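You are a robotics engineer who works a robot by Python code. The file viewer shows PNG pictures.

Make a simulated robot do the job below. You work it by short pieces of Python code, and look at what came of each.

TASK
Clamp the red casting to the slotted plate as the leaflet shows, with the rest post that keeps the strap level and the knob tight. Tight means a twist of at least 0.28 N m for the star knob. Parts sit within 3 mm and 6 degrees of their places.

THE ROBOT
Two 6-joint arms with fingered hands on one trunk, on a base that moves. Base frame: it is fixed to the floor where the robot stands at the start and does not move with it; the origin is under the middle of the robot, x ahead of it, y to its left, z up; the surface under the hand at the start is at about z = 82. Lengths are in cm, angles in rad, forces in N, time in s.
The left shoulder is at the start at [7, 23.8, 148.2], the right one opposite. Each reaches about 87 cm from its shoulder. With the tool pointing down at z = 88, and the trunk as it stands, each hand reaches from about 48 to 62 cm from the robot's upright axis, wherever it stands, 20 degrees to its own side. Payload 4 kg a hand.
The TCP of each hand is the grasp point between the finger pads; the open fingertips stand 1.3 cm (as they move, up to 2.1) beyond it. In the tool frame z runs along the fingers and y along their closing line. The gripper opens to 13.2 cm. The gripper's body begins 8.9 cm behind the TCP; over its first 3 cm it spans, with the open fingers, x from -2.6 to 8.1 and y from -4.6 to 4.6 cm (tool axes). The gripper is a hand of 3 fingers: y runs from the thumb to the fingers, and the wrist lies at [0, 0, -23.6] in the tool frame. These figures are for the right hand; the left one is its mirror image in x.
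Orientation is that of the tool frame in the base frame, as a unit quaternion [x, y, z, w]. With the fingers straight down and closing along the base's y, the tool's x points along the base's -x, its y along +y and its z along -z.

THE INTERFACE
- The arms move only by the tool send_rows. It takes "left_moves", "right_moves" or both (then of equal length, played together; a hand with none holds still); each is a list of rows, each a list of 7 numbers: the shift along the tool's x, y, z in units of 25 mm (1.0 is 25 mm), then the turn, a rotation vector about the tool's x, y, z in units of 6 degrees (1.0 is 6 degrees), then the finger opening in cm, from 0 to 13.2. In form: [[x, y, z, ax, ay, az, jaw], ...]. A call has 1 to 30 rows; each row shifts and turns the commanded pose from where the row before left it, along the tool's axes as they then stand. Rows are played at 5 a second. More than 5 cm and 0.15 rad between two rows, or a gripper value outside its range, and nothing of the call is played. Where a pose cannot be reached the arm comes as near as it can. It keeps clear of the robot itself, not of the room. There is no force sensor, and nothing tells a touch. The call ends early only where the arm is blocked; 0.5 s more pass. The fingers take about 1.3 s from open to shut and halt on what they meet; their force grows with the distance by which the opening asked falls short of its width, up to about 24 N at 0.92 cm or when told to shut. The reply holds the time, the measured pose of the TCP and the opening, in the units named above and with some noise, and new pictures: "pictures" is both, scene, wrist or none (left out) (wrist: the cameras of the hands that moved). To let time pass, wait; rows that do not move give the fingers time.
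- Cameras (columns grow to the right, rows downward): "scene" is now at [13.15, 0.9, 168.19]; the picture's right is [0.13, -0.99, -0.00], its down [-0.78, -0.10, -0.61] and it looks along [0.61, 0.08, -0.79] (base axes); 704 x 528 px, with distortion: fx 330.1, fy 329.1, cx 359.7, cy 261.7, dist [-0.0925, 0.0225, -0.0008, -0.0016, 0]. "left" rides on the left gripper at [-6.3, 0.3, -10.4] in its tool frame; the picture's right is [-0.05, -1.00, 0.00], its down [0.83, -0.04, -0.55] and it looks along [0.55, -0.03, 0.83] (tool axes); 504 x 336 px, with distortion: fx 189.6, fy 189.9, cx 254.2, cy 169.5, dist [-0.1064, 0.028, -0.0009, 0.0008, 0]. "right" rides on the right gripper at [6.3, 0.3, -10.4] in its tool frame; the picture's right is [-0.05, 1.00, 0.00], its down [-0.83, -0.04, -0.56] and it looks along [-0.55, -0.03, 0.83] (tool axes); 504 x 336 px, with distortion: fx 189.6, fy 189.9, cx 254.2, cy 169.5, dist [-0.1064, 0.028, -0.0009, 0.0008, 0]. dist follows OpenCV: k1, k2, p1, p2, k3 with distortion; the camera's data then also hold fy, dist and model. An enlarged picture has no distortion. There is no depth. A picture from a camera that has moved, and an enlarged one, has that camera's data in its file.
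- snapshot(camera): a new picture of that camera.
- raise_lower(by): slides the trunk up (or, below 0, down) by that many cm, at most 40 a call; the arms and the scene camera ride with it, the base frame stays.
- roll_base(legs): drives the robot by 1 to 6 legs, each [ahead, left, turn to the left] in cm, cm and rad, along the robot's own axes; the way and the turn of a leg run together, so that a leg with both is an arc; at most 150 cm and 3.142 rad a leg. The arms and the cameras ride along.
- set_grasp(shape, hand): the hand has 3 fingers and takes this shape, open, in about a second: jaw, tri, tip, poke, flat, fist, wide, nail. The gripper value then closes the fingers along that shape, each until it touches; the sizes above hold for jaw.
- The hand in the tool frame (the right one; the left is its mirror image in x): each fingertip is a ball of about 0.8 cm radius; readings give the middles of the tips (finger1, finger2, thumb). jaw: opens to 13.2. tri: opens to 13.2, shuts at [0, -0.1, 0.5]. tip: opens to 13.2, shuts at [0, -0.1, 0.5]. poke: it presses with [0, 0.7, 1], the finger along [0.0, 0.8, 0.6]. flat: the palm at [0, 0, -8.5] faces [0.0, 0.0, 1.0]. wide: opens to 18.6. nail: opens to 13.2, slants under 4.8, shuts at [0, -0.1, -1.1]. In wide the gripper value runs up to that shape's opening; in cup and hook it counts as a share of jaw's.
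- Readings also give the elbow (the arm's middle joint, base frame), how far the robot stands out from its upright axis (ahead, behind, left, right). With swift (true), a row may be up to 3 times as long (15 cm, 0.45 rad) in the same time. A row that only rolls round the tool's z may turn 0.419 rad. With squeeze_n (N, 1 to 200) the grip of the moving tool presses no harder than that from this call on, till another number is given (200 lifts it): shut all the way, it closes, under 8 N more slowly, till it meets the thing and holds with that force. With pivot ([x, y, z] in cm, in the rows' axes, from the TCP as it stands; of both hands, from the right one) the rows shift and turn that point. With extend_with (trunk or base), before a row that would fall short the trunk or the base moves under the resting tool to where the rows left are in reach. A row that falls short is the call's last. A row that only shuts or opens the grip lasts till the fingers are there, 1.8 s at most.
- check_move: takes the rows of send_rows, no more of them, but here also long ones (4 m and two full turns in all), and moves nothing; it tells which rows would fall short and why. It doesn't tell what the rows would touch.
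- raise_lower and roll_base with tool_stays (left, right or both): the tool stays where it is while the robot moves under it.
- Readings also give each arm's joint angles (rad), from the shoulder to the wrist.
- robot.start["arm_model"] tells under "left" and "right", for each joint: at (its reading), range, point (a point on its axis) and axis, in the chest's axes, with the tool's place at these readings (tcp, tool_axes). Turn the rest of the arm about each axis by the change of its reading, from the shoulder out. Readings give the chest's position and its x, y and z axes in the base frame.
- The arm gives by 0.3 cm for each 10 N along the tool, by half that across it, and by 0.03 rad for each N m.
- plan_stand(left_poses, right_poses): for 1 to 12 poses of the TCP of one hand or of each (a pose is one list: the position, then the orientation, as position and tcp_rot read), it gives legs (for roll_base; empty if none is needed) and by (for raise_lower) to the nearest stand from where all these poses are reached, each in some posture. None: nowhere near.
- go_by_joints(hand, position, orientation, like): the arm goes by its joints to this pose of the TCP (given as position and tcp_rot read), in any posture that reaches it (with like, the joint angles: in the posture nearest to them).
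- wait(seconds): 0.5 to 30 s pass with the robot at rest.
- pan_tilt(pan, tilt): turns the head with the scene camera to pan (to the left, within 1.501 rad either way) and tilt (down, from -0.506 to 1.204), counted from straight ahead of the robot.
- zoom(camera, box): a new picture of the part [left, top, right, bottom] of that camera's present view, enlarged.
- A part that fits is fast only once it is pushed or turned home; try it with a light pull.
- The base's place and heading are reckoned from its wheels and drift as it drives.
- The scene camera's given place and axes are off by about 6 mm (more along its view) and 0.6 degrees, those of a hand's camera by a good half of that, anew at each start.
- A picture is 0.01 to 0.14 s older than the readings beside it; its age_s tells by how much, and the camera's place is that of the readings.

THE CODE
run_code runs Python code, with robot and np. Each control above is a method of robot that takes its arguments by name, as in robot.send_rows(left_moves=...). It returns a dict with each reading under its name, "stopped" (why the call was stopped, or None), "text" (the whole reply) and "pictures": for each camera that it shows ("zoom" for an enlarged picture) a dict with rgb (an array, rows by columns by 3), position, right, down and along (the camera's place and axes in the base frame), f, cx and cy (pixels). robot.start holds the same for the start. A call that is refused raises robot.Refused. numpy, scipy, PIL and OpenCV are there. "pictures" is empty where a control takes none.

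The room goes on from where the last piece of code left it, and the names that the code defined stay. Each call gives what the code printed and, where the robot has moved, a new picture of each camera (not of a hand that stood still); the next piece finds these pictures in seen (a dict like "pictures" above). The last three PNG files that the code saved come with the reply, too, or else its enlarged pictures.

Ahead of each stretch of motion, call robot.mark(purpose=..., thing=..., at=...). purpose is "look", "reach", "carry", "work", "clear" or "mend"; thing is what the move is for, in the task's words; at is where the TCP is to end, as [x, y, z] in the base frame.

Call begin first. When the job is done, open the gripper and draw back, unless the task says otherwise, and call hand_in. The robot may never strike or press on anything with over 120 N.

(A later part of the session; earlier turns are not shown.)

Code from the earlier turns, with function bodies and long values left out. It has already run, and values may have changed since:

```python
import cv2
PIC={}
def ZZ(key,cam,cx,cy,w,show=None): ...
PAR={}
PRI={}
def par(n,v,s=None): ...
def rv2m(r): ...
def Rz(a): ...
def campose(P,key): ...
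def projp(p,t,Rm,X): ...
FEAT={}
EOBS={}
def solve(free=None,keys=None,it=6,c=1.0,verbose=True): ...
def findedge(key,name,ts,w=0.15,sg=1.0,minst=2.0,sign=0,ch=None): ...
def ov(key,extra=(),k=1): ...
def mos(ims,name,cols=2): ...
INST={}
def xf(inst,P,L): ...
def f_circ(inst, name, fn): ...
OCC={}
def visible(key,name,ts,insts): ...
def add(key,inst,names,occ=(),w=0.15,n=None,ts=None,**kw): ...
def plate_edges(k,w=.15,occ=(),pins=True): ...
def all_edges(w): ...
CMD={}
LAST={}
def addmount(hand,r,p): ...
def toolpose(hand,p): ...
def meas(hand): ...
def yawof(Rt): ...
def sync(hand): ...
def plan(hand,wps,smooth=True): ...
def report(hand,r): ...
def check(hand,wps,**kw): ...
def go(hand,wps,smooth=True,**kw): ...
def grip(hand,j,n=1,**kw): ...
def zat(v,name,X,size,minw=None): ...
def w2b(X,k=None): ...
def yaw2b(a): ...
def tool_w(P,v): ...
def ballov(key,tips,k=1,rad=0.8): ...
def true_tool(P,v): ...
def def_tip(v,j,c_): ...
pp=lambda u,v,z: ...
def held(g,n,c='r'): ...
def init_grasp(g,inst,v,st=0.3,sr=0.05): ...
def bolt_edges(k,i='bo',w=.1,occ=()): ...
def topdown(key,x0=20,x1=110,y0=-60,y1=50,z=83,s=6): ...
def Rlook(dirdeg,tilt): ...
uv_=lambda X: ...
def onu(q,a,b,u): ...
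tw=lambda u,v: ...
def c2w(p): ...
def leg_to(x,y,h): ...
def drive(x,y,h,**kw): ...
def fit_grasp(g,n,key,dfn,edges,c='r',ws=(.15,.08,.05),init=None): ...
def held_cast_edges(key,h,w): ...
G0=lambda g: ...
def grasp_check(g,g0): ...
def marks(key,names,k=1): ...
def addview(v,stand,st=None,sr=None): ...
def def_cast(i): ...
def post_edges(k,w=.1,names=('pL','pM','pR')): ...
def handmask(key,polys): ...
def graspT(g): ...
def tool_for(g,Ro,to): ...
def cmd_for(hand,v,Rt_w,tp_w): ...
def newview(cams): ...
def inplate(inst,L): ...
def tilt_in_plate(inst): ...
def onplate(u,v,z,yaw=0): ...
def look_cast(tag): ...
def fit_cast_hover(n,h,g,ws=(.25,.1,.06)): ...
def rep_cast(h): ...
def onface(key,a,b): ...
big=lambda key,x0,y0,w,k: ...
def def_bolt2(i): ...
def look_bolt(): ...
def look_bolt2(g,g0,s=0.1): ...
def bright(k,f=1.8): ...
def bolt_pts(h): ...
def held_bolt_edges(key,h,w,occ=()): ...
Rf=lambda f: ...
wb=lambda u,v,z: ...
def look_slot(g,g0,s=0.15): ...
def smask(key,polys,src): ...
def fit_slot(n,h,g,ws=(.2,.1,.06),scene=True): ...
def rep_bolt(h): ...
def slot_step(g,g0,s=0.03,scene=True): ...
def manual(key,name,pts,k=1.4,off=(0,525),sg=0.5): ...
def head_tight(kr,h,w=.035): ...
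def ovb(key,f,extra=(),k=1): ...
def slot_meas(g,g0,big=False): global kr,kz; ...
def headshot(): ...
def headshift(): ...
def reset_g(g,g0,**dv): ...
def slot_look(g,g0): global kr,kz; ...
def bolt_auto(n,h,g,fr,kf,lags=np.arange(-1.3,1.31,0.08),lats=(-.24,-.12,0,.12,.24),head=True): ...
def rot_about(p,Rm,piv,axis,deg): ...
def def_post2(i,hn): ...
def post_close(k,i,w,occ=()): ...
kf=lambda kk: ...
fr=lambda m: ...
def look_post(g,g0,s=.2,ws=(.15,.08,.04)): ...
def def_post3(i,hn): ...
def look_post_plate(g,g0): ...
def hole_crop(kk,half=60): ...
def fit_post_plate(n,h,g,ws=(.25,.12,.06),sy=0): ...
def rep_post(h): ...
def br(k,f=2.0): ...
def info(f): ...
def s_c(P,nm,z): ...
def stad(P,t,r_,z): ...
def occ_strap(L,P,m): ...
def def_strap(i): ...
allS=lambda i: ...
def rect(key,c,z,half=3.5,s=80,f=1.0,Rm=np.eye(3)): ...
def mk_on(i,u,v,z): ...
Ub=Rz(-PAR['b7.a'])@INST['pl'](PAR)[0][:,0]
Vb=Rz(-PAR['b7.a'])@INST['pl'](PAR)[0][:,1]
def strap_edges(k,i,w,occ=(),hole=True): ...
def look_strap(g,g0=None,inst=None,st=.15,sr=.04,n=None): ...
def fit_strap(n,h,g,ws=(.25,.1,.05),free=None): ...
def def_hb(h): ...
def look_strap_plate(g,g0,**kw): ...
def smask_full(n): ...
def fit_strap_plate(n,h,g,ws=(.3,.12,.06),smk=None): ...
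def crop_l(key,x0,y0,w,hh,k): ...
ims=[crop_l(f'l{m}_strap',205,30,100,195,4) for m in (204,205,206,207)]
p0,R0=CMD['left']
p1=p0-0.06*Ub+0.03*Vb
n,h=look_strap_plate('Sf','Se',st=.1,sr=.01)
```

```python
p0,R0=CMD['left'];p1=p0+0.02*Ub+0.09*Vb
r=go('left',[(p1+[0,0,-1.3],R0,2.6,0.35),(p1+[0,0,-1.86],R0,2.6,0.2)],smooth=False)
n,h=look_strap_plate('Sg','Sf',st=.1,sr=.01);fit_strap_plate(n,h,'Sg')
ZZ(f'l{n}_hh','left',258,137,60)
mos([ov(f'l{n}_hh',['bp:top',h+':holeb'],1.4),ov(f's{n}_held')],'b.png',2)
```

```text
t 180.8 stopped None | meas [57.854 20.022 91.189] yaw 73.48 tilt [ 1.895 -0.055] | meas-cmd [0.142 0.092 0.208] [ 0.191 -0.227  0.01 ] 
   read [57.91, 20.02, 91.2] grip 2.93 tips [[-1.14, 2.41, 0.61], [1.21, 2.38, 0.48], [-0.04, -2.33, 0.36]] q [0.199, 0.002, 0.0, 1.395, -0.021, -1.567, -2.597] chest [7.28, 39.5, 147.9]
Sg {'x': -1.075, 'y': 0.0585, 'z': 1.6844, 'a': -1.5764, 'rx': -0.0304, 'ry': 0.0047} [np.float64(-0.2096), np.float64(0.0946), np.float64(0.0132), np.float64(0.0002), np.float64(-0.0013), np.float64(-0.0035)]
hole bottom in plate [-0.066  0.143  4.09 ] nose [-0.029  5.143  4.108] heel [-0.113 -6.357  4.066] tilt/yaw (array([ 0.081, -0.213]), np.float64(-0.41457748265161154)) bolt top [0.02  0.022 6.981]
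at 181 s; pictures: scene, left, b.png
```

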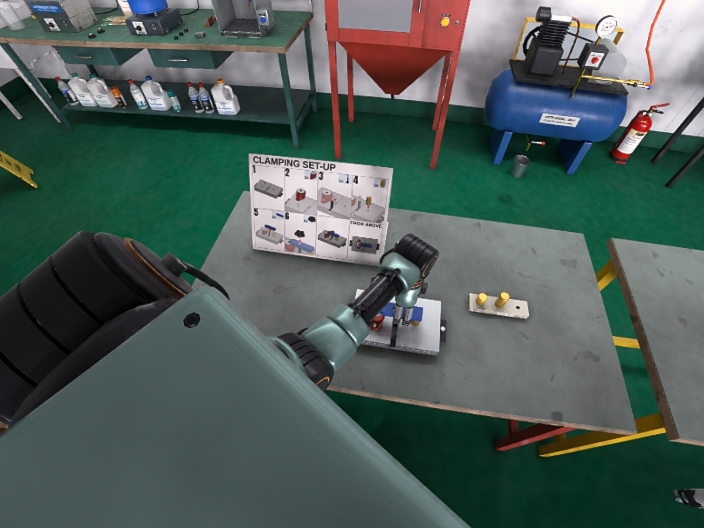

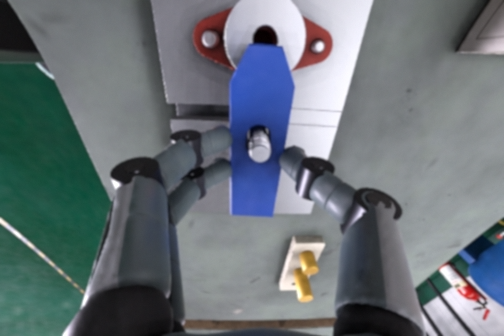

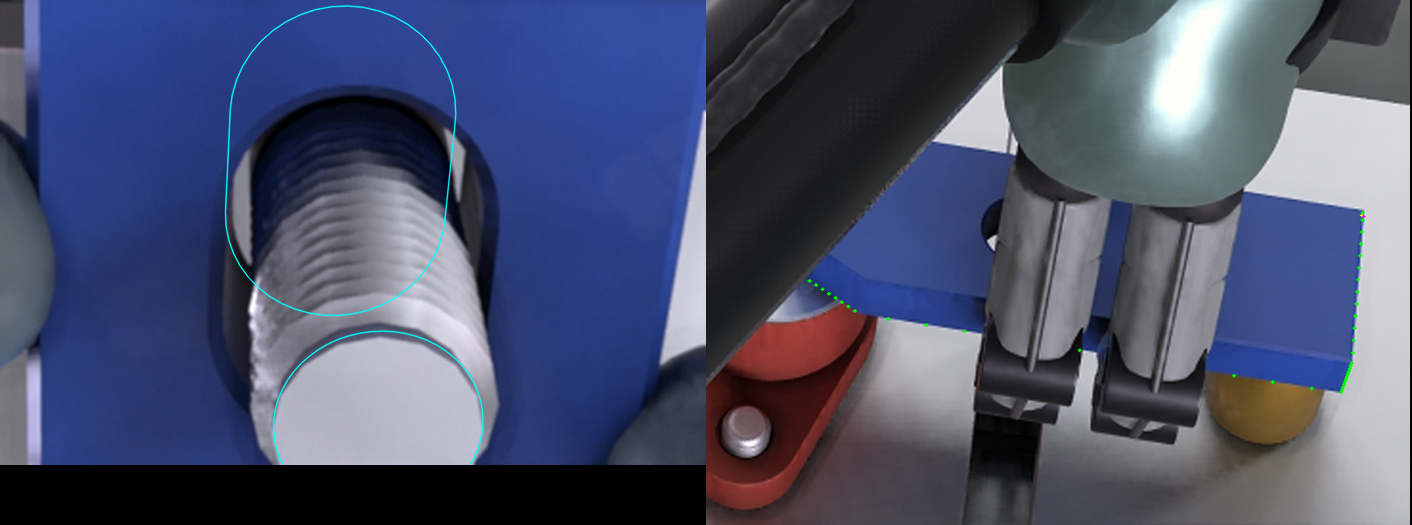

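```python
p0,R0=CMD['left'];p1=p0+0.02*Ub-0.13*Vb+[0,0,0.14]
r=go('left',[(p1,R0,2.6,0.1)],smooth=False)
n,h=look_strap_plate('Sh','Sg',st=.05,sr=.006);fit_strap_plate(n,h,'Sh')
ZZ(f'l{n}_hh','left',258,137,60)
mos([ov(f'l{n}_hh',['bp:top',h+':holeb'],1.4),ov(f's{n}_held')],'b.png',2)
```

```text
t 181.4 stopped None | meas [57.71  19.886 91.232] yaw 73.42 tilt [ 1.699 -0.07 ] | meas-cmd [0.016 0.086 0.112] [ 0.178 -0.031 -0.052] 
   read [57.92, 19.99, 91.19] grip 2.93 tips [[-1.2, 2.42, 0.53], [1.21, 2.38, 0.48], [-0.04, -2.33, 0.36]] q [0.202, 0.002, 0.0, 1.389, -0.019, -1.569, -2.597] chest [7.21, 39.43, 147.97]
Sh {'x': -1.0617, 'y': 0.0576, 'z': 1.6389, 'a': -1.5763, 'rx': -0.0299, 'ry': 0.0022} [np.float64(-0.1183), np.float64(-0.0601), np.float64(0.0111), np.float64(0.0007), np.float64(0.0011), np.float64(-0.0035)]
hole bottom in plate [-0.052  0.099  4.097] nose [-0.018  5.098  4.125] heel [-0.096 -6.401  4.061] tilt/yaw (array([ 0.119, -0.32 ]), np.float64(-0.39167867845588594)) bolt top [0.02  0.022 6.981]
at 181 s; pictures: scene, b.png
```

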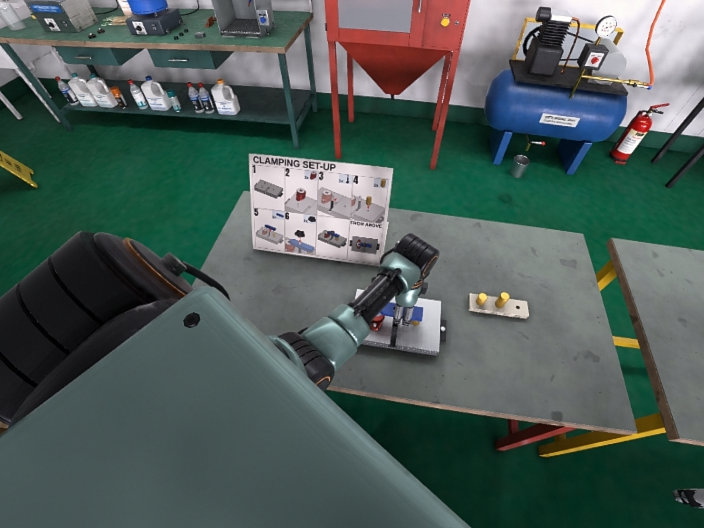

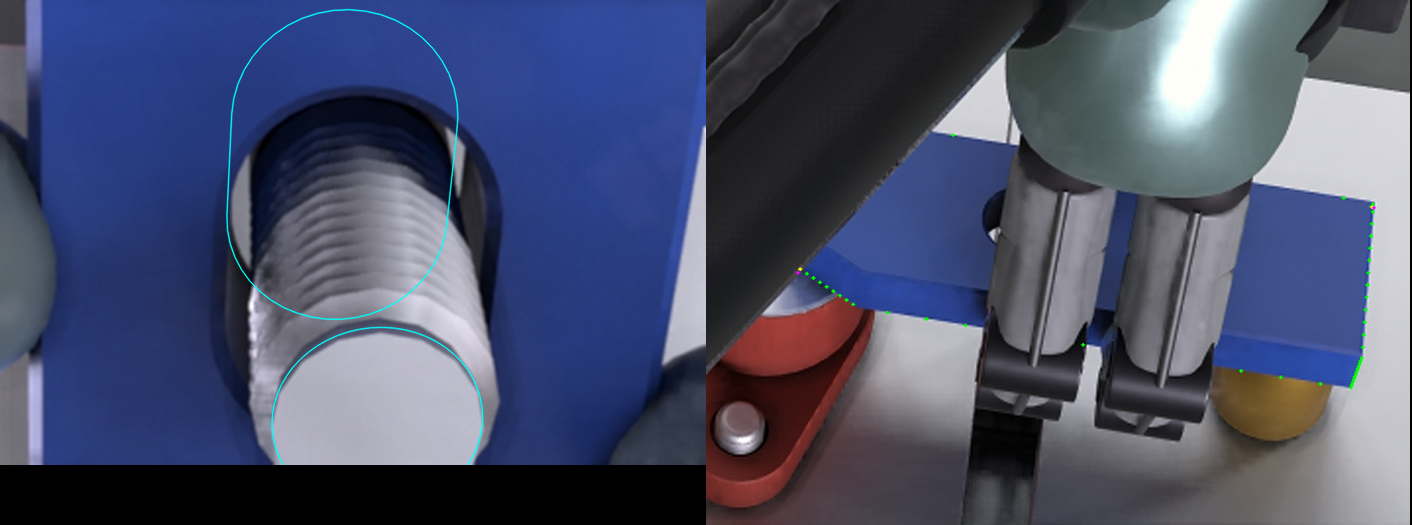

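```python
for k_,v_,s_ in (('a',2.1,.1),('b',0.3,.1),('t',1.3,.3),('z0',0.05,.3),('ro',0.72,.1),('ri',0.62,.1),('c',0.1,.05)): par('K.'+k_,v_,s_)
par('kb.x',53.0,1);par('kb.y',48.42,1);par('kb.a',np.radians(48.2),.2)
INST['kb']=lambda P:(Rz(P['kb.a']),np.array([P['kb.x'],P['kb.y'],P['zt']]))
TH=np.arange(31)*2*np.pi/30
def kpoly(P,t,z,d=0):
    r_=P['K.a']+P['K.b']*np.cos(5*TH)+d;V_=np.c_[r_*np.cos(TH),r_*np.sin(TH)];s=(np.asarray(t)%1.0)*30
    return np.c_[np.interp(s,np.arange(31),V_[:,0]),np.interp(s,np.arange(31),V_[:,1]),0*s+z]
def occ_knob(L,P,m):
    th=np.arctan2(L[...,1],L[...,0]);return (np.hypot(L[...,0],L[...,1])<P['K.a']+P['K.b']*np.cos(5*th)+m)&(L[...,2]>P['K.z0']-m)&(L[...,2]<P['K.t']+m)
def def_knob(i):
    FEAT[i+':top']=lambda P,cam,t:xf(i,P,kpoly(P,t,P['K.t']-0.015));FEAT[i+':bot']=lambda P,cam,t:xf(i,P,kpoly(P,t,P['K.z0']+0.015))
    f_circ(i,'ho',lambda P:(0,0,P['K.t'],P['K.ro']));f_circ(i,'hi',lambda P:(0,0,P['K.t']-P['K.c'],P['K.ri']));f_circ(i,'hb',lambda P:(0,0,P['K.z0'],P['K.ri']));OCC[i]=occ_knob
def_knob('kb')
KK=['s201_knob','l201_knob','s50_knob','r16_knob','l1_knob','s1_knob']
def ovk(key,feats,k=1,f=2.0):
    p=PIC[key];old=p['rgb'];p['rgb']=br(key,f)
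    try: 
        im=ov(key,(),k);t,Rm=campose(PAR,key)
        for nm in feats: cv2.polylines(im,[np.round(((projp(p,t,Rm,FEAT[nm](PAR,t,np.linspace(0,.99999,121)))+.5)*k-.5)*16).astype(np.int32)],False,(0,255,255),1,cv2.LINE_AA,4)
    finally: p['rgb']=old
    return im
mos([ovk(k,['kb:top','kb:bot','kb:ho'],1 if k[0]=='s' else 1.4) for k in KK],'a.png',2)
```

```text
at 181 s; pictures: a.png
```

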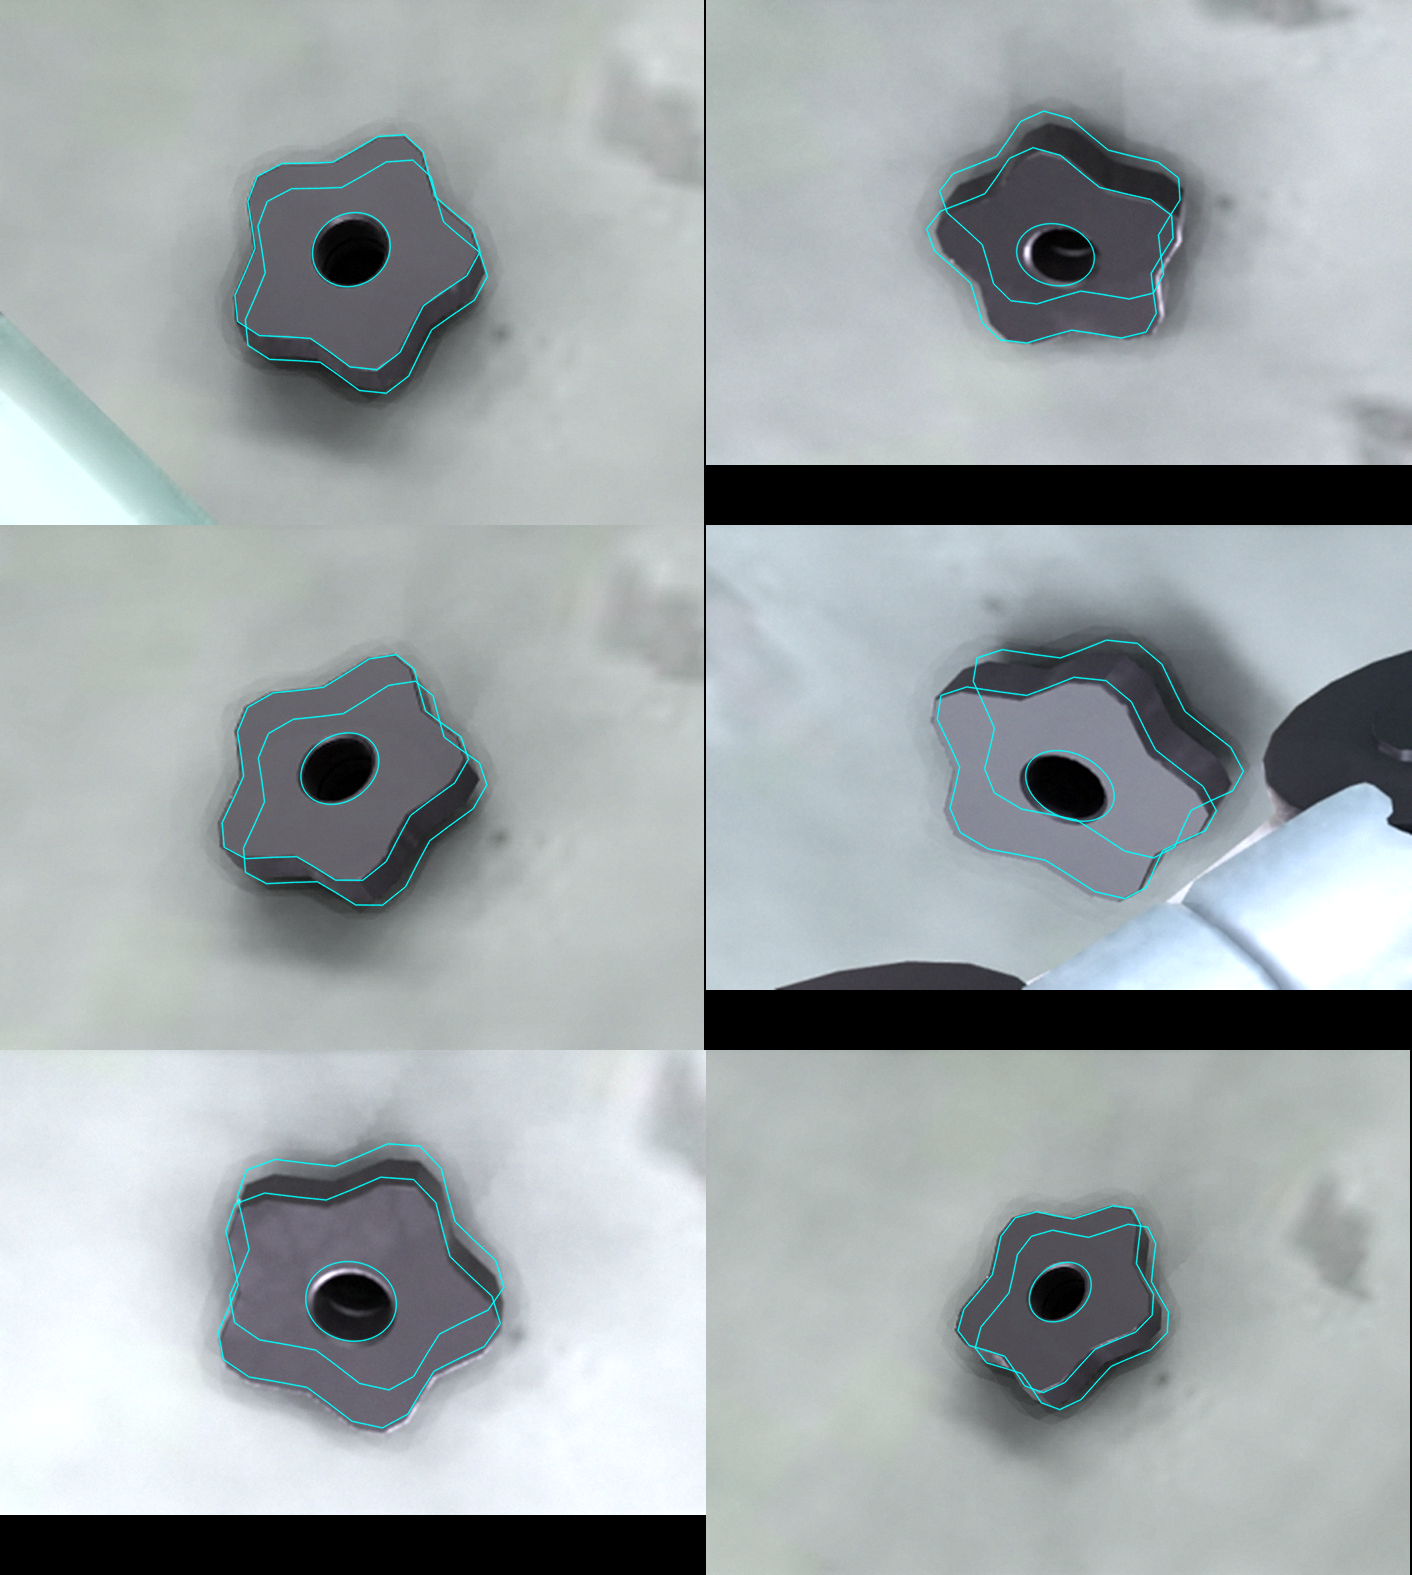

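```python
PAR['K.z0']=0.38;PAR['K.t']=1.38;PRI['K.z0']=(0.38,.3)
def knob_edges(k,i,w,occ=(),bot=True,hole=True):
    t,Rm=campose(PAR,k);Ri,ti=INST[i](PAR);c=Ri.T@(t-ti)
    tt=(np.arange(60)+.5)/60;Pl=kpoly(PAR,tt,0);Tn=kpoly(PAR,tt+1e-3,0)-Pl;Nn=np.c_[Tn[:,1],-Tn[:,0]];Nn/=np.linalg.norm(Nn,axis=1)[:,None]
    d=c[:2]-Pl[:,:2];fc=(Nn*d).sum(1)/c[2]
    EOBS.pop((k,i+':top'),None);EOBS.pop((k,i+':bot'),None)
    for nm,sel in (('top',(fc<-0.02)|(fc>0.25)),('bot',(fc>0.2)&bot)):
        ts=tt[sel]
        if len(ts)>2:
            ts=visible(k,f'{i}:{nm}',ts,occ)
            if len(ts)>2: findedge(k,f'{i}:{nm}',ts,w=w,minst=1.0)
    if hole: add(k,i,'hi',occ,w=w,n=24)
print(visible('s201_knob','kb:top',np.array([.1,.2,.3]),()))
for w in (.15,.08,.05):
    for k in KK: knob_edges(k,'kb',w,hole=False)
    solve(lambda m:m.startswith(('K.','kb.','vl201','vr16.','vl1.','vs1.')),lambda k:k.split('_')[0] in ('s201','l201','s50','r16','l1','s1'),c=1.5)
print({k:round(float(PAR[k]),3) for k in PAR if k.startswith(('K.','kb.'))})
mos([ovk(k,['kb:ho'],1 if k[0]=='s' else 1.4) for k in KK[:4]],'a.png',2)
```

```text
[ True  True  True]
solve: params 31 cost 425.7 iters 6 step 0.0023
solve: params 31 cost 370.0 iters 5 step 0.0004
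solve: params 31 cost 368.9 iters 5 step 0.0004
{'K.a': 2.1, 'K.b': 0.3, 'K.t': 1.499, 'K.z0': 0.836, 'K.ro': 0.72, 'K.ri': 0.62, 'K.c': 0.1, 'kb.x': 53.028, 'kb.y': 48.365, 'kb.a': 0.836}
at 181 s; pictures: a.png
```

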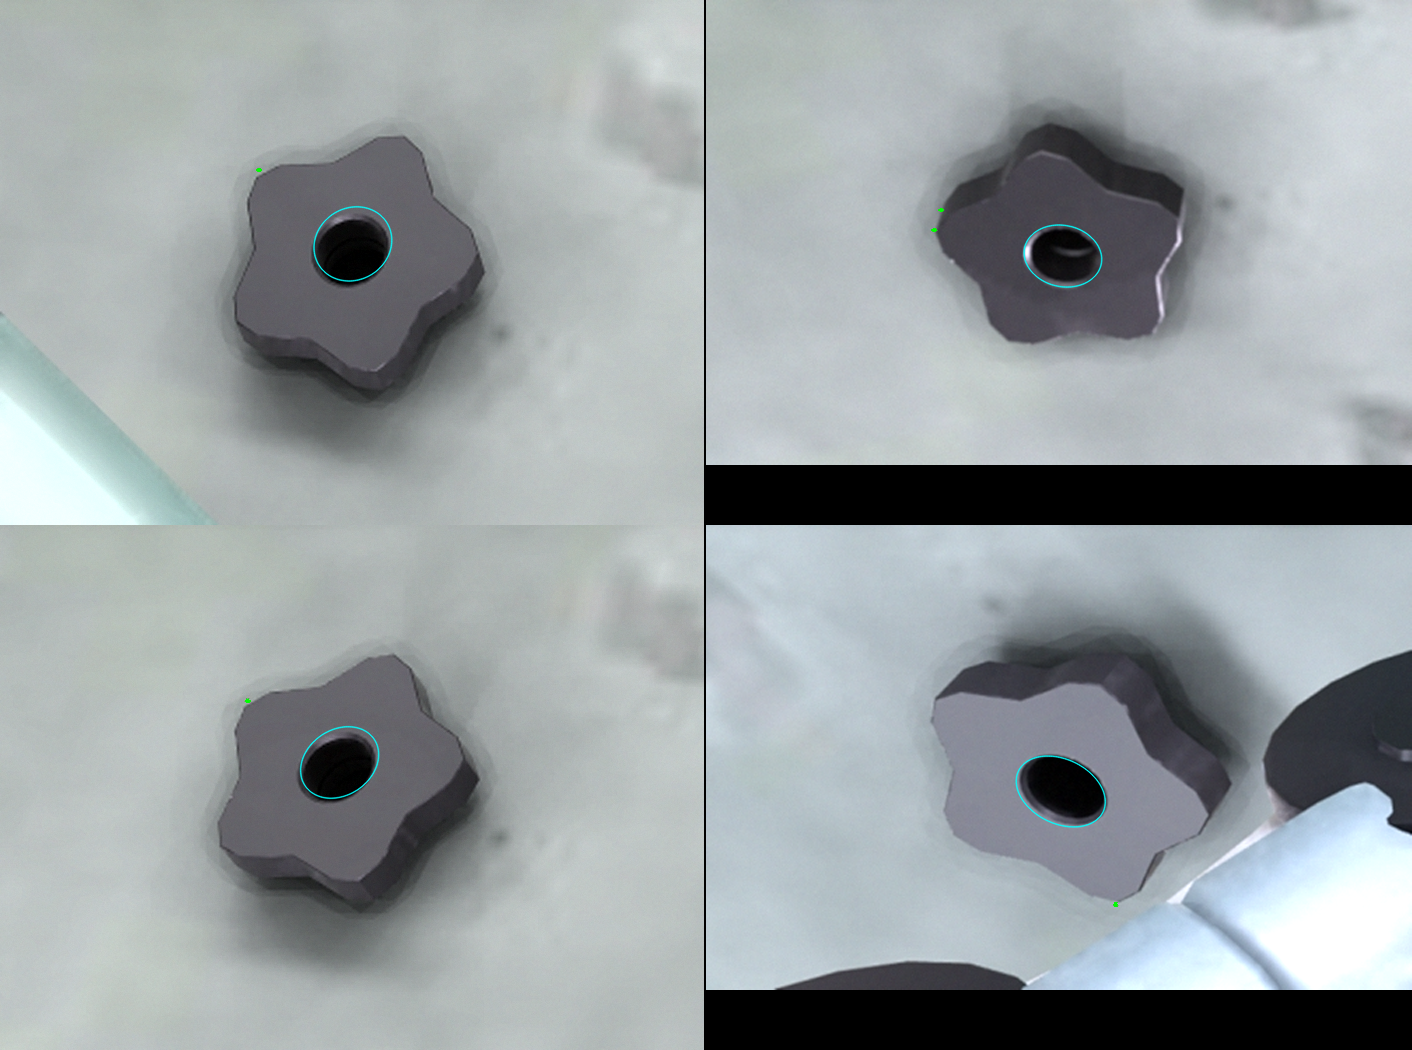

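```python
def knob_edges(k,i,w,occ=(),bot=True,hole=True):
    t,Rm=campose(PAR,k);Ri,ti=INST[i](PAR);c=Ri.T@(t-ti)
    tt=(np.arange(60)+.5)/60;Pl=kpoly(PAR,tt,0);Tn=kpoly(PAR,tt+1e-3,0)-Pl;Nn=np.c_[Tn[:,1],-Tn[:,0]];Nn/=np.linalg.norm(Nn,axis=1)[:,None]
    d=c[:2]-Pl[:,:2];fc=(Nn*d).sum(1)/c[2]
    EOBS.pop((k,i+':top'),None);EOBS.pop((k,i+':bot'),None)
    for nm,sel in (('top',(fc<-0.02)|(fc>0.25)),('bot',(fc>0.2)&bot)):
        ts=tt[sel]
        if len(ts)>2:
            ts=ts[visible(k,f'{i}:{nm}',ts,occ)]
            if len(ts)>2: findedge(k,f'{i}:{nm}',ts,w=w,minst=1.0)
    if hole: add(k,i,'hi',occ,w=w,n=24)
for k in [k for k in EOBS if k[1].startswith('kb:')]: EOBS.pop(k)
PAR.update({'K.z0':.38,'K.t':1.38,'kb.x':53.0,'kb.y':48.4})
solve(lambda m:m.startswith(('vl201','vr16.','vl1.','vs1.')),lambda k:k.split('_')[0] in ('s201','l201','s50','r16','l1','s1'),c=1.5)
for w in (.15,.08,.05):
    for k in KK: knob_edges(k,'kb',w,hole=False)
    solve(lambda m:m.startswith(('K.','kb.','vl201','vr16.','vl1.','vs1.')),lambda k:k.split('_')[0] in ('s201','l201','s50','r16','l1','s1'),c=1.5)
print({k:round(float(PAR[k]),3) for k in PAR if k.startswith(('K.','kb.'))})
mos([ovk(k,['kb:ho'],1 if k[0]=='s' else 1.4) for k in KK[:4]],'a.png',2)
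```

```text
solve: params 24 cost 344.2 iters 4 step 0.0005
solve: params 31 cost 508.2 iters 4 step 0.001
solve: params 31 cost 459.1 iters 2 step 0.0005
solve: params 31 cost 450.1 iters 2 step 0.0002
{'K.a': 2.089, 'K.b': 0.301, 'K.t': 1.45, 'K.z0': 0.448, 'K.ro': 0.72, 'K.ri': 0.62, 'K.c': 0.1, 'kb.x': 52.937, 'kb.y': 48.425, 'kb.a': 0.838}
at 181 s; pictures: a.png
```

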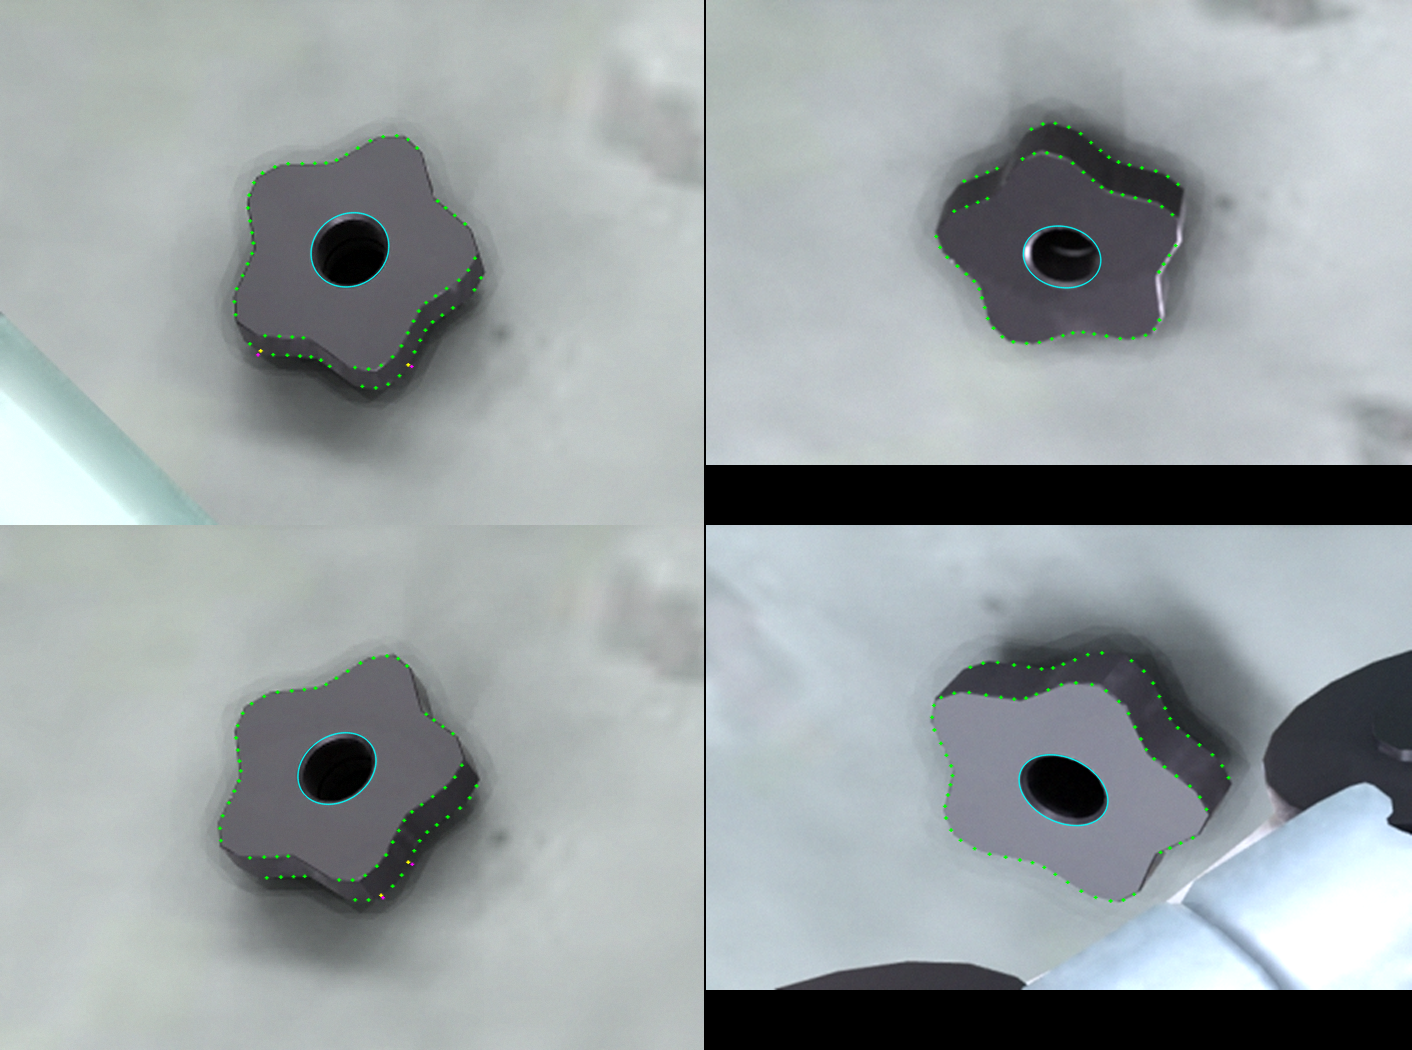

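```python
p0,R0=CMD['left']
robot.mark(purpose='clear',thing='strap',at=[float(x) for x in p0+[0,0,5]])
r=go('left',[(p0,R0,3.6,1),(p0+[0,0,0.1],R0,4.4,1),(p0+[0,0,0.3],R0,4.8,1),(p0+[0,0,5],R0,5.4,1.2)],smooth=False)
n=newview('ls');print(n)
par('sp.u',-0.05,.5);par('sp.v',0.1,.5);par('sp.z',4.0,.2);par('sp.a',0,.1);par('sp.rx',0,.01);par('sp.ry',0,.01)
INST['sp']=lambda P:(INST['pl'](P)[0]@rv2m([P['sp.rx'],P['sp.ry'],0])@Rz(P['sp.a']),xf('pl',P,[P['sp.u'],P['sp.v'],P['sp.z']]))
def_strap('sp');FEAT['sp:holei']=lambda P,cam,t:xf('sp',P,stad(P,t,P['S.hi'],P['S.t']-P['S.hc']))
zat(f'l{n}','strap',xf('sp',PAR,[[0,-6.5,.7],[0,5,.7]]),1.2);ZZ(f'l{n}_plateA','left',165,90,230);ZZ(f'l{n}_plateB','left',345,90,230)
zat(f's{n}','plate',xf('pl',PAR,[0,0,1]),11.5);zat(f's{n}','held',xf('sp',PAR,[[0,-6,-1],[0,5,1]]),1.5,minw=40)
mos([ov(f'l{n}_strap',allS('sp')+['bp:top'],1.4),ov(f's{n}_held',allS('sp')+['bp:top'])],'a.png',2)
```

```text
t 184.0 stopped None | meas [57.52  19.746 96.134] yaw 73.41 tilt [ 1.866 -0.284] | meas-cmd [-0.174 -0.054  0.014] [-0.036 -0.198 -0.059] 
   read [57.55, 19.75, 96.17] grip 5.34 tips [[-1.22, 3.42, 0.49], [1.25, 3.45, 0.44], [-0.02, -3.61, 0.48]] q [0.199, -0.003, 0.0, 1.552, -0.024, -1.723, -2.601] chest [7.19, 39.41, 147.97]
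212
at 184 s; pictures: scene, left, a.png
```

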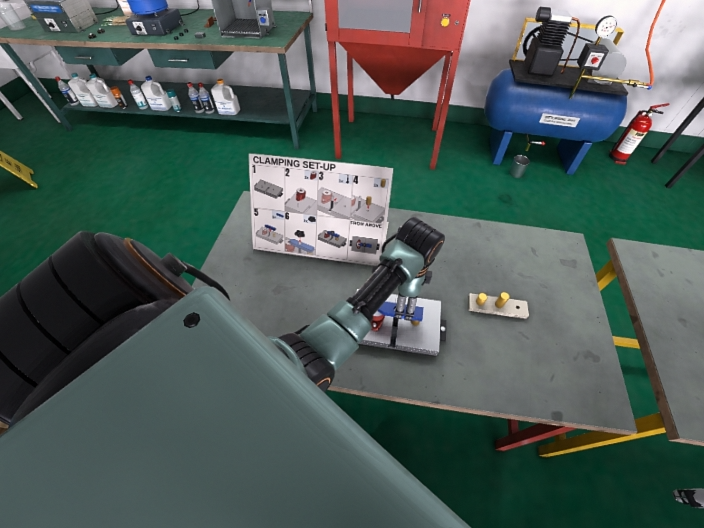

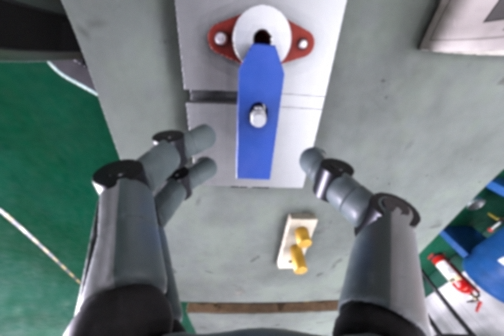

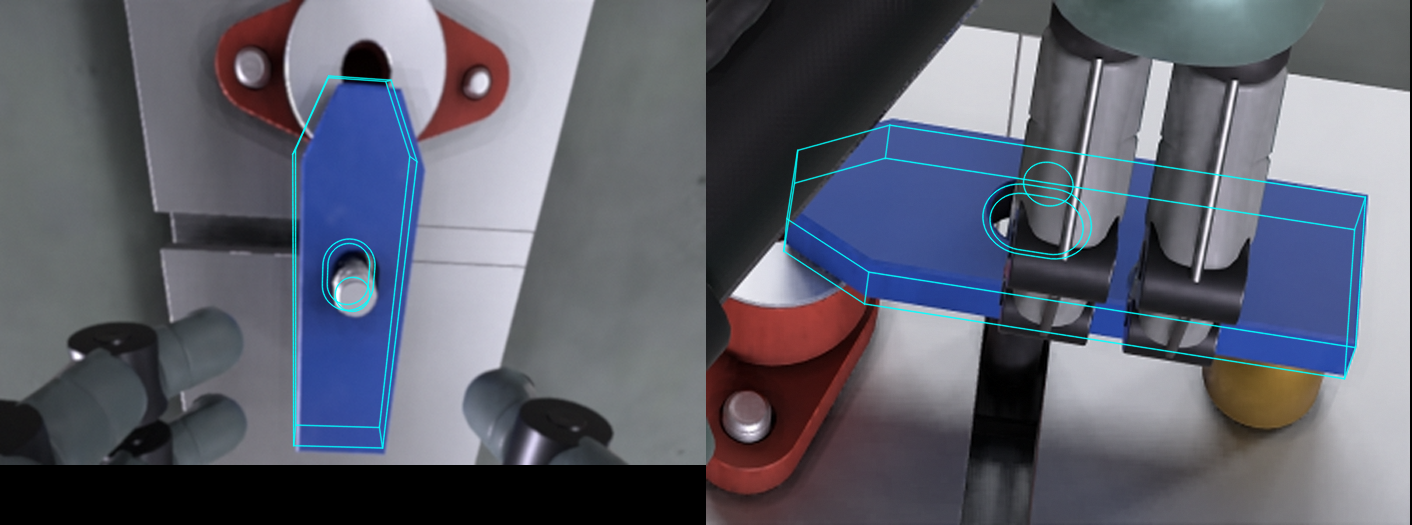

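```python
n0=n
Gk=xf('kb',PAR,[-0.07*np.cos(0),0,0]);yk=yaw2b(PAR['kb.a']-np.pi/2-np.radians(72))
gk=w2b([PAR['kb.x'],PAR['kb.y'],PAR['zt']+1.45]);print(gk,yk)
robot.mark(purpose='reach',thing='star knob',at=[float(x) for x in gk])
p0,R0=CMD['left']
wps=[(p0*0.62+gk*0.38+[0,0,4.6],-286.5+62,5.8,2.0,0.14),(gk+[0.6,-4.5,7.5],yk-36,6.2,2.0,0.14),(gk+[0,0,4.5],yk,6.2,1.2,0.13)]
r=go('left',wps)
n=newview('ls');print(n)
zat(f'l{n}','knob',xf('kb',PAR,[0,0,1]),2.4)
zat(f's{n}','plate',xf('pl',PAR,[0,0,1]),11.5);zat(f's{n}','held',xf('sp',PAR,[[0,-6,-1],[0,5,1]]),1.5,minw=40);zat(f's{n}','bolt',xf('sp',PAR,[0,0,1.5]),1.5,minw=30)
mos([ovk(f'l{n}_knob',['kb:top','kb:bot','kb:ho'],1.4),ov(f's{n}_held',allS('sp')+['bp:top']),PIC[f's{n}_plate']['rgb'],PIC[f's{n}_bolt']['rgb']],'a.png',2)
```

```text
[53.961 46.31  83.849] -115.56958310402545
t 189.7 stopped None | meas [53.835 46.329 88.379] yaw -115.49 tilt [0.177 0.326] | meas-cmd [-0.126  0.019  0.029] [ 0.326 -0.178  0.076] 
   read [53.93, 46.31, 88.41] grip 6.13 tips [[-1.22, 3.95, 0.49], [1.18, 3.97, 0.45], [0.05, -3.98, 0.43]] q [-0.499, 0.604, 0.0, 1.827, 0.539, -1.288, 0.541] chest [7.23, 39.5, 147.93]
213
at 190 s; pictures: scene, left, a.png
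```

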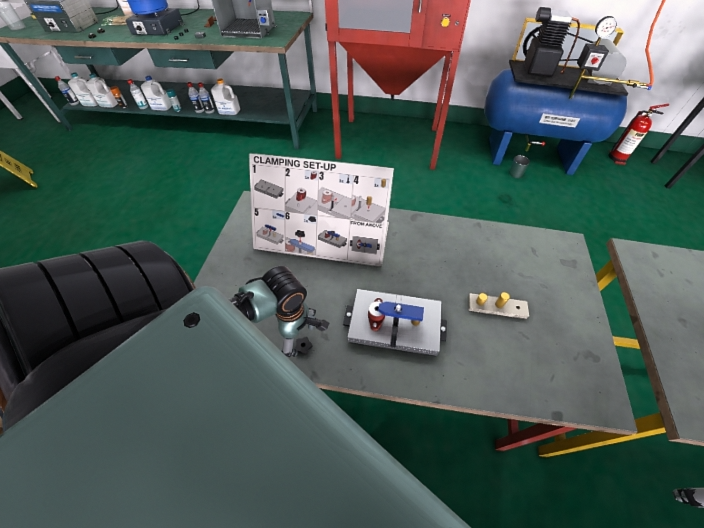

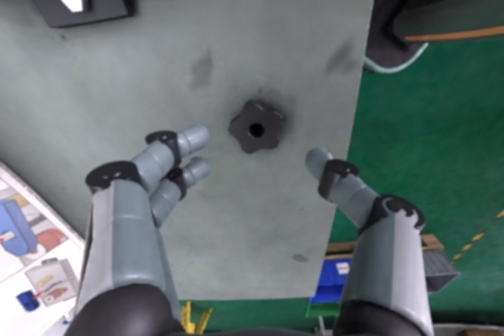

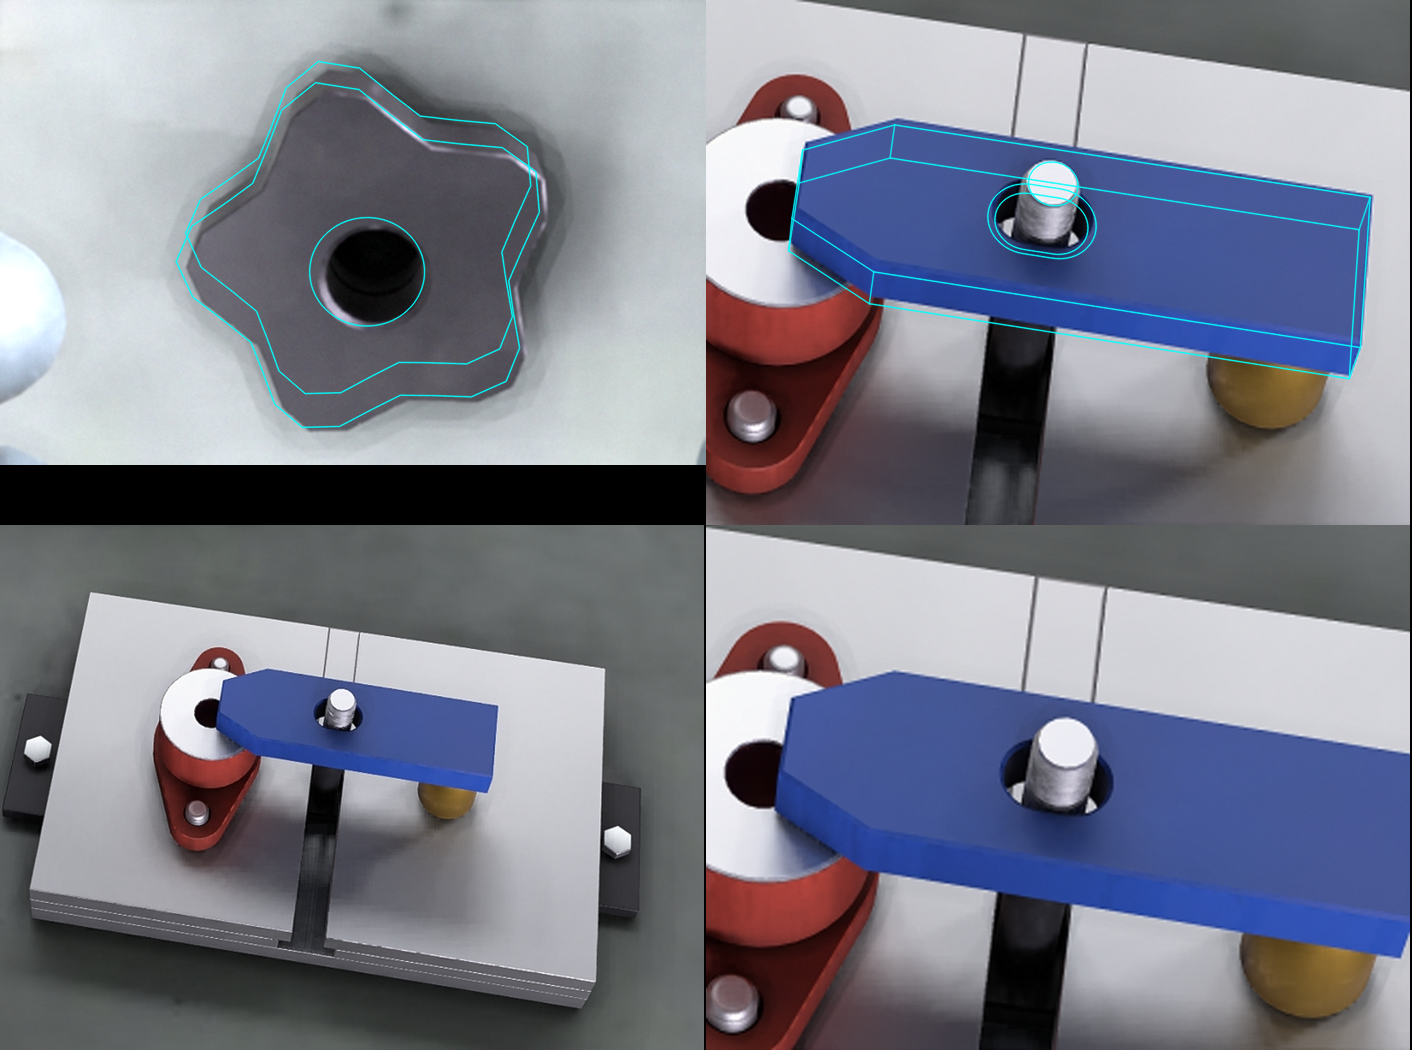

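```python
FM_OPEN=[[(0,336),(85,170),(160,120),(218,118),(220,185),(185,336)],[(297,140),(330,140),(425,195),(440,336),(335,336),(297,175)]]
for kk in ('strap','plateA','plateB'): handmask(f'l212_{kk}',FM_OPEN)
for v in ('vl212','vl213'):
    for c in range(3): PRI[f'{v}.t{c}']=(0,.12)
for w in (.3,.12,.06):
    for kk in ('plateA','plateB'):
        add(f'l212_{kk}','pl','nL nR far right sL sR',('sp','ct'),w=w,n=24);add(f'l212_{kk}','ct','top',('sp',),w=w,n=40)
    strap_edges('l212_strap','sp',w);strap_edges('s213_held','sp',w)
    add('s213_plate','pl','nL nR far left right sL sR',('bp','sp','po','ct'),w=min(w,.1),n=24)
    if w<.2: add('s213_bolt','bp','top',w=w,n=24);add('l212_strap','bp','top',w=w,n=24)
    knob_edges('l213_knob','kb',min(w,.2),hole=False)
    solve(lambda m:m.startswith(('sp.','vl212.','vs213.','vl213.','bp.')),lambda k:k.split('_')[0] in ('l212','s213','l213','s201','l201','s50'),c=1.5)
def P_(*pre): return {k:round(float(PAR[k]),4) for k in PAR if k.startswith(pre)}
print(P_('sp.','vl212','vl213','bp.'),inplate('bp',[0,0,8.95]))
mos([ov('l212_strap',k=1.4),ov('s213_held'),ovk('l213_knob',['kb:ho'],1.4),ov('s213_bolt')],'a.png',2)
print([k for k in FEAT if k.startswith('tip')],[(k,len(EOBS[k]['t']),EOBS[k]['t'][[0,-1]],EOBS[k]['sg']) for k in EOBS if k[1].startswith('tip')])
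```

```text
solve: params 30 cost 163.8 iters 6 step 0.0005
solve: params 30 cost 143.6 iters 4 step 0.0007
solve: params 30 cost 126.0 iters 3 step 0.0006
{'bp.u': -0.0577, 'bp.v': -0.0117, 'bp.z': -1.9593, 'bp.rx': -0.0027, 'bp.ry': 0.0085, 'bp.a': 0.0002, 'vl212.t0': -0.1174, 'vl212.r0': -0.0019, 'vl212.t1': -0.19, 'vl212.r1': 0.0017, 'vl212.t2': 0.0479, 'vl212.r2': -0.004, 'sp.u': 0.0342, 'sp.v': 0.051, 'sp.z': 4.0587, 'sp.a': -0.0102, 'sp.rx': 0.0027, 'sp.ry': -0.0042, 'vl213.t0': -0.1071, 'vl213.r0': 0.0005, 'vl213.t1': -0.0548, 'vl213.r1': 0.0004, 'vl213.t2': -0.0509, 'vl213.r2': -0.0026} [0.018 0.013 6.99 ]
['tipr20', 'tipr21', 'tipr22'] [(('r2_tipsA', 'tipr20'), 12, array([0.42 , 0.589]), 5), (('r2_tipsA', 'tipr21'), 14, array([0.42, 0.68]), 5), (('r2_tipsB', 'tipr22'), 14, array([-0.27,  0.08]), 5)]
at 190 s; pictures: a.png
```

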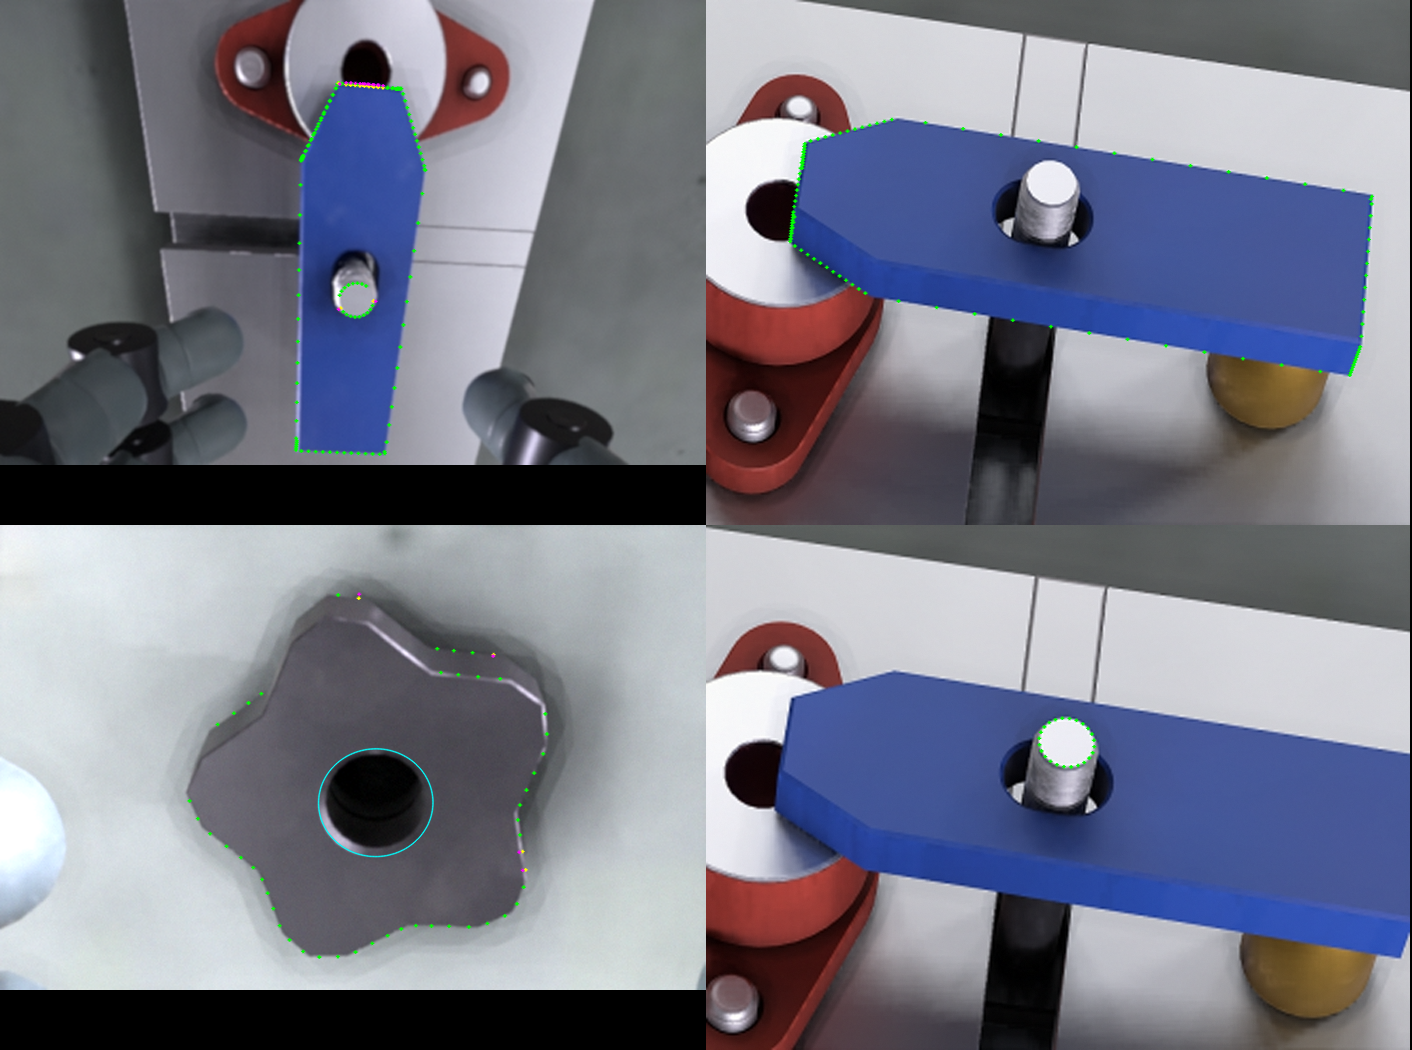

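```python
tips=LAST['r']['left_fingertips'];Rt,tp=true_tool(PAR,'l213')
zat('l213','tipsA',tp+Rt@np.array([0,3.8,.45]),1.7);zat('l213','tipsB',tp+Rt@np.array([0,-3.8,.45]),1.3)
for j in range(3): def_tip('l213',j,tips[j])
def tipov(k,js,v):
    im=ov(k,k=1.4);t,Rm=campose(PAR,k)
    for j in js:
        for tt in np.arange(0,1,.05):
            u=(projp(PIC[k],t,Rm,FEAT[f'tip{v}{j}'](PAR,t,np.array([tt])))[0]+.5)*1.4
            cv2.circle(im,(int(u[0]),int(u[1])),1,(0,255,255),-1)
            if round(tt*20)%4==0: cv2.putText(im,f'{tt:.1f}',(int(u[0]),int(u[1])),0,.4,(255,0,0))
    return im
mos([tipov('l213_tipsA',(0,1),'l213'),tipov('l213_tipsB',(2,),'l213')],'a.png',2)
for k in ('r2_tipsA','r2_tipsB'): pass
mos([ov('r2_tipsA',k=1.4),ov('r2_tipsB',k=1.4)],'b.png',2)
```

```text
at 190 s; pictures: a.png, b.png
```

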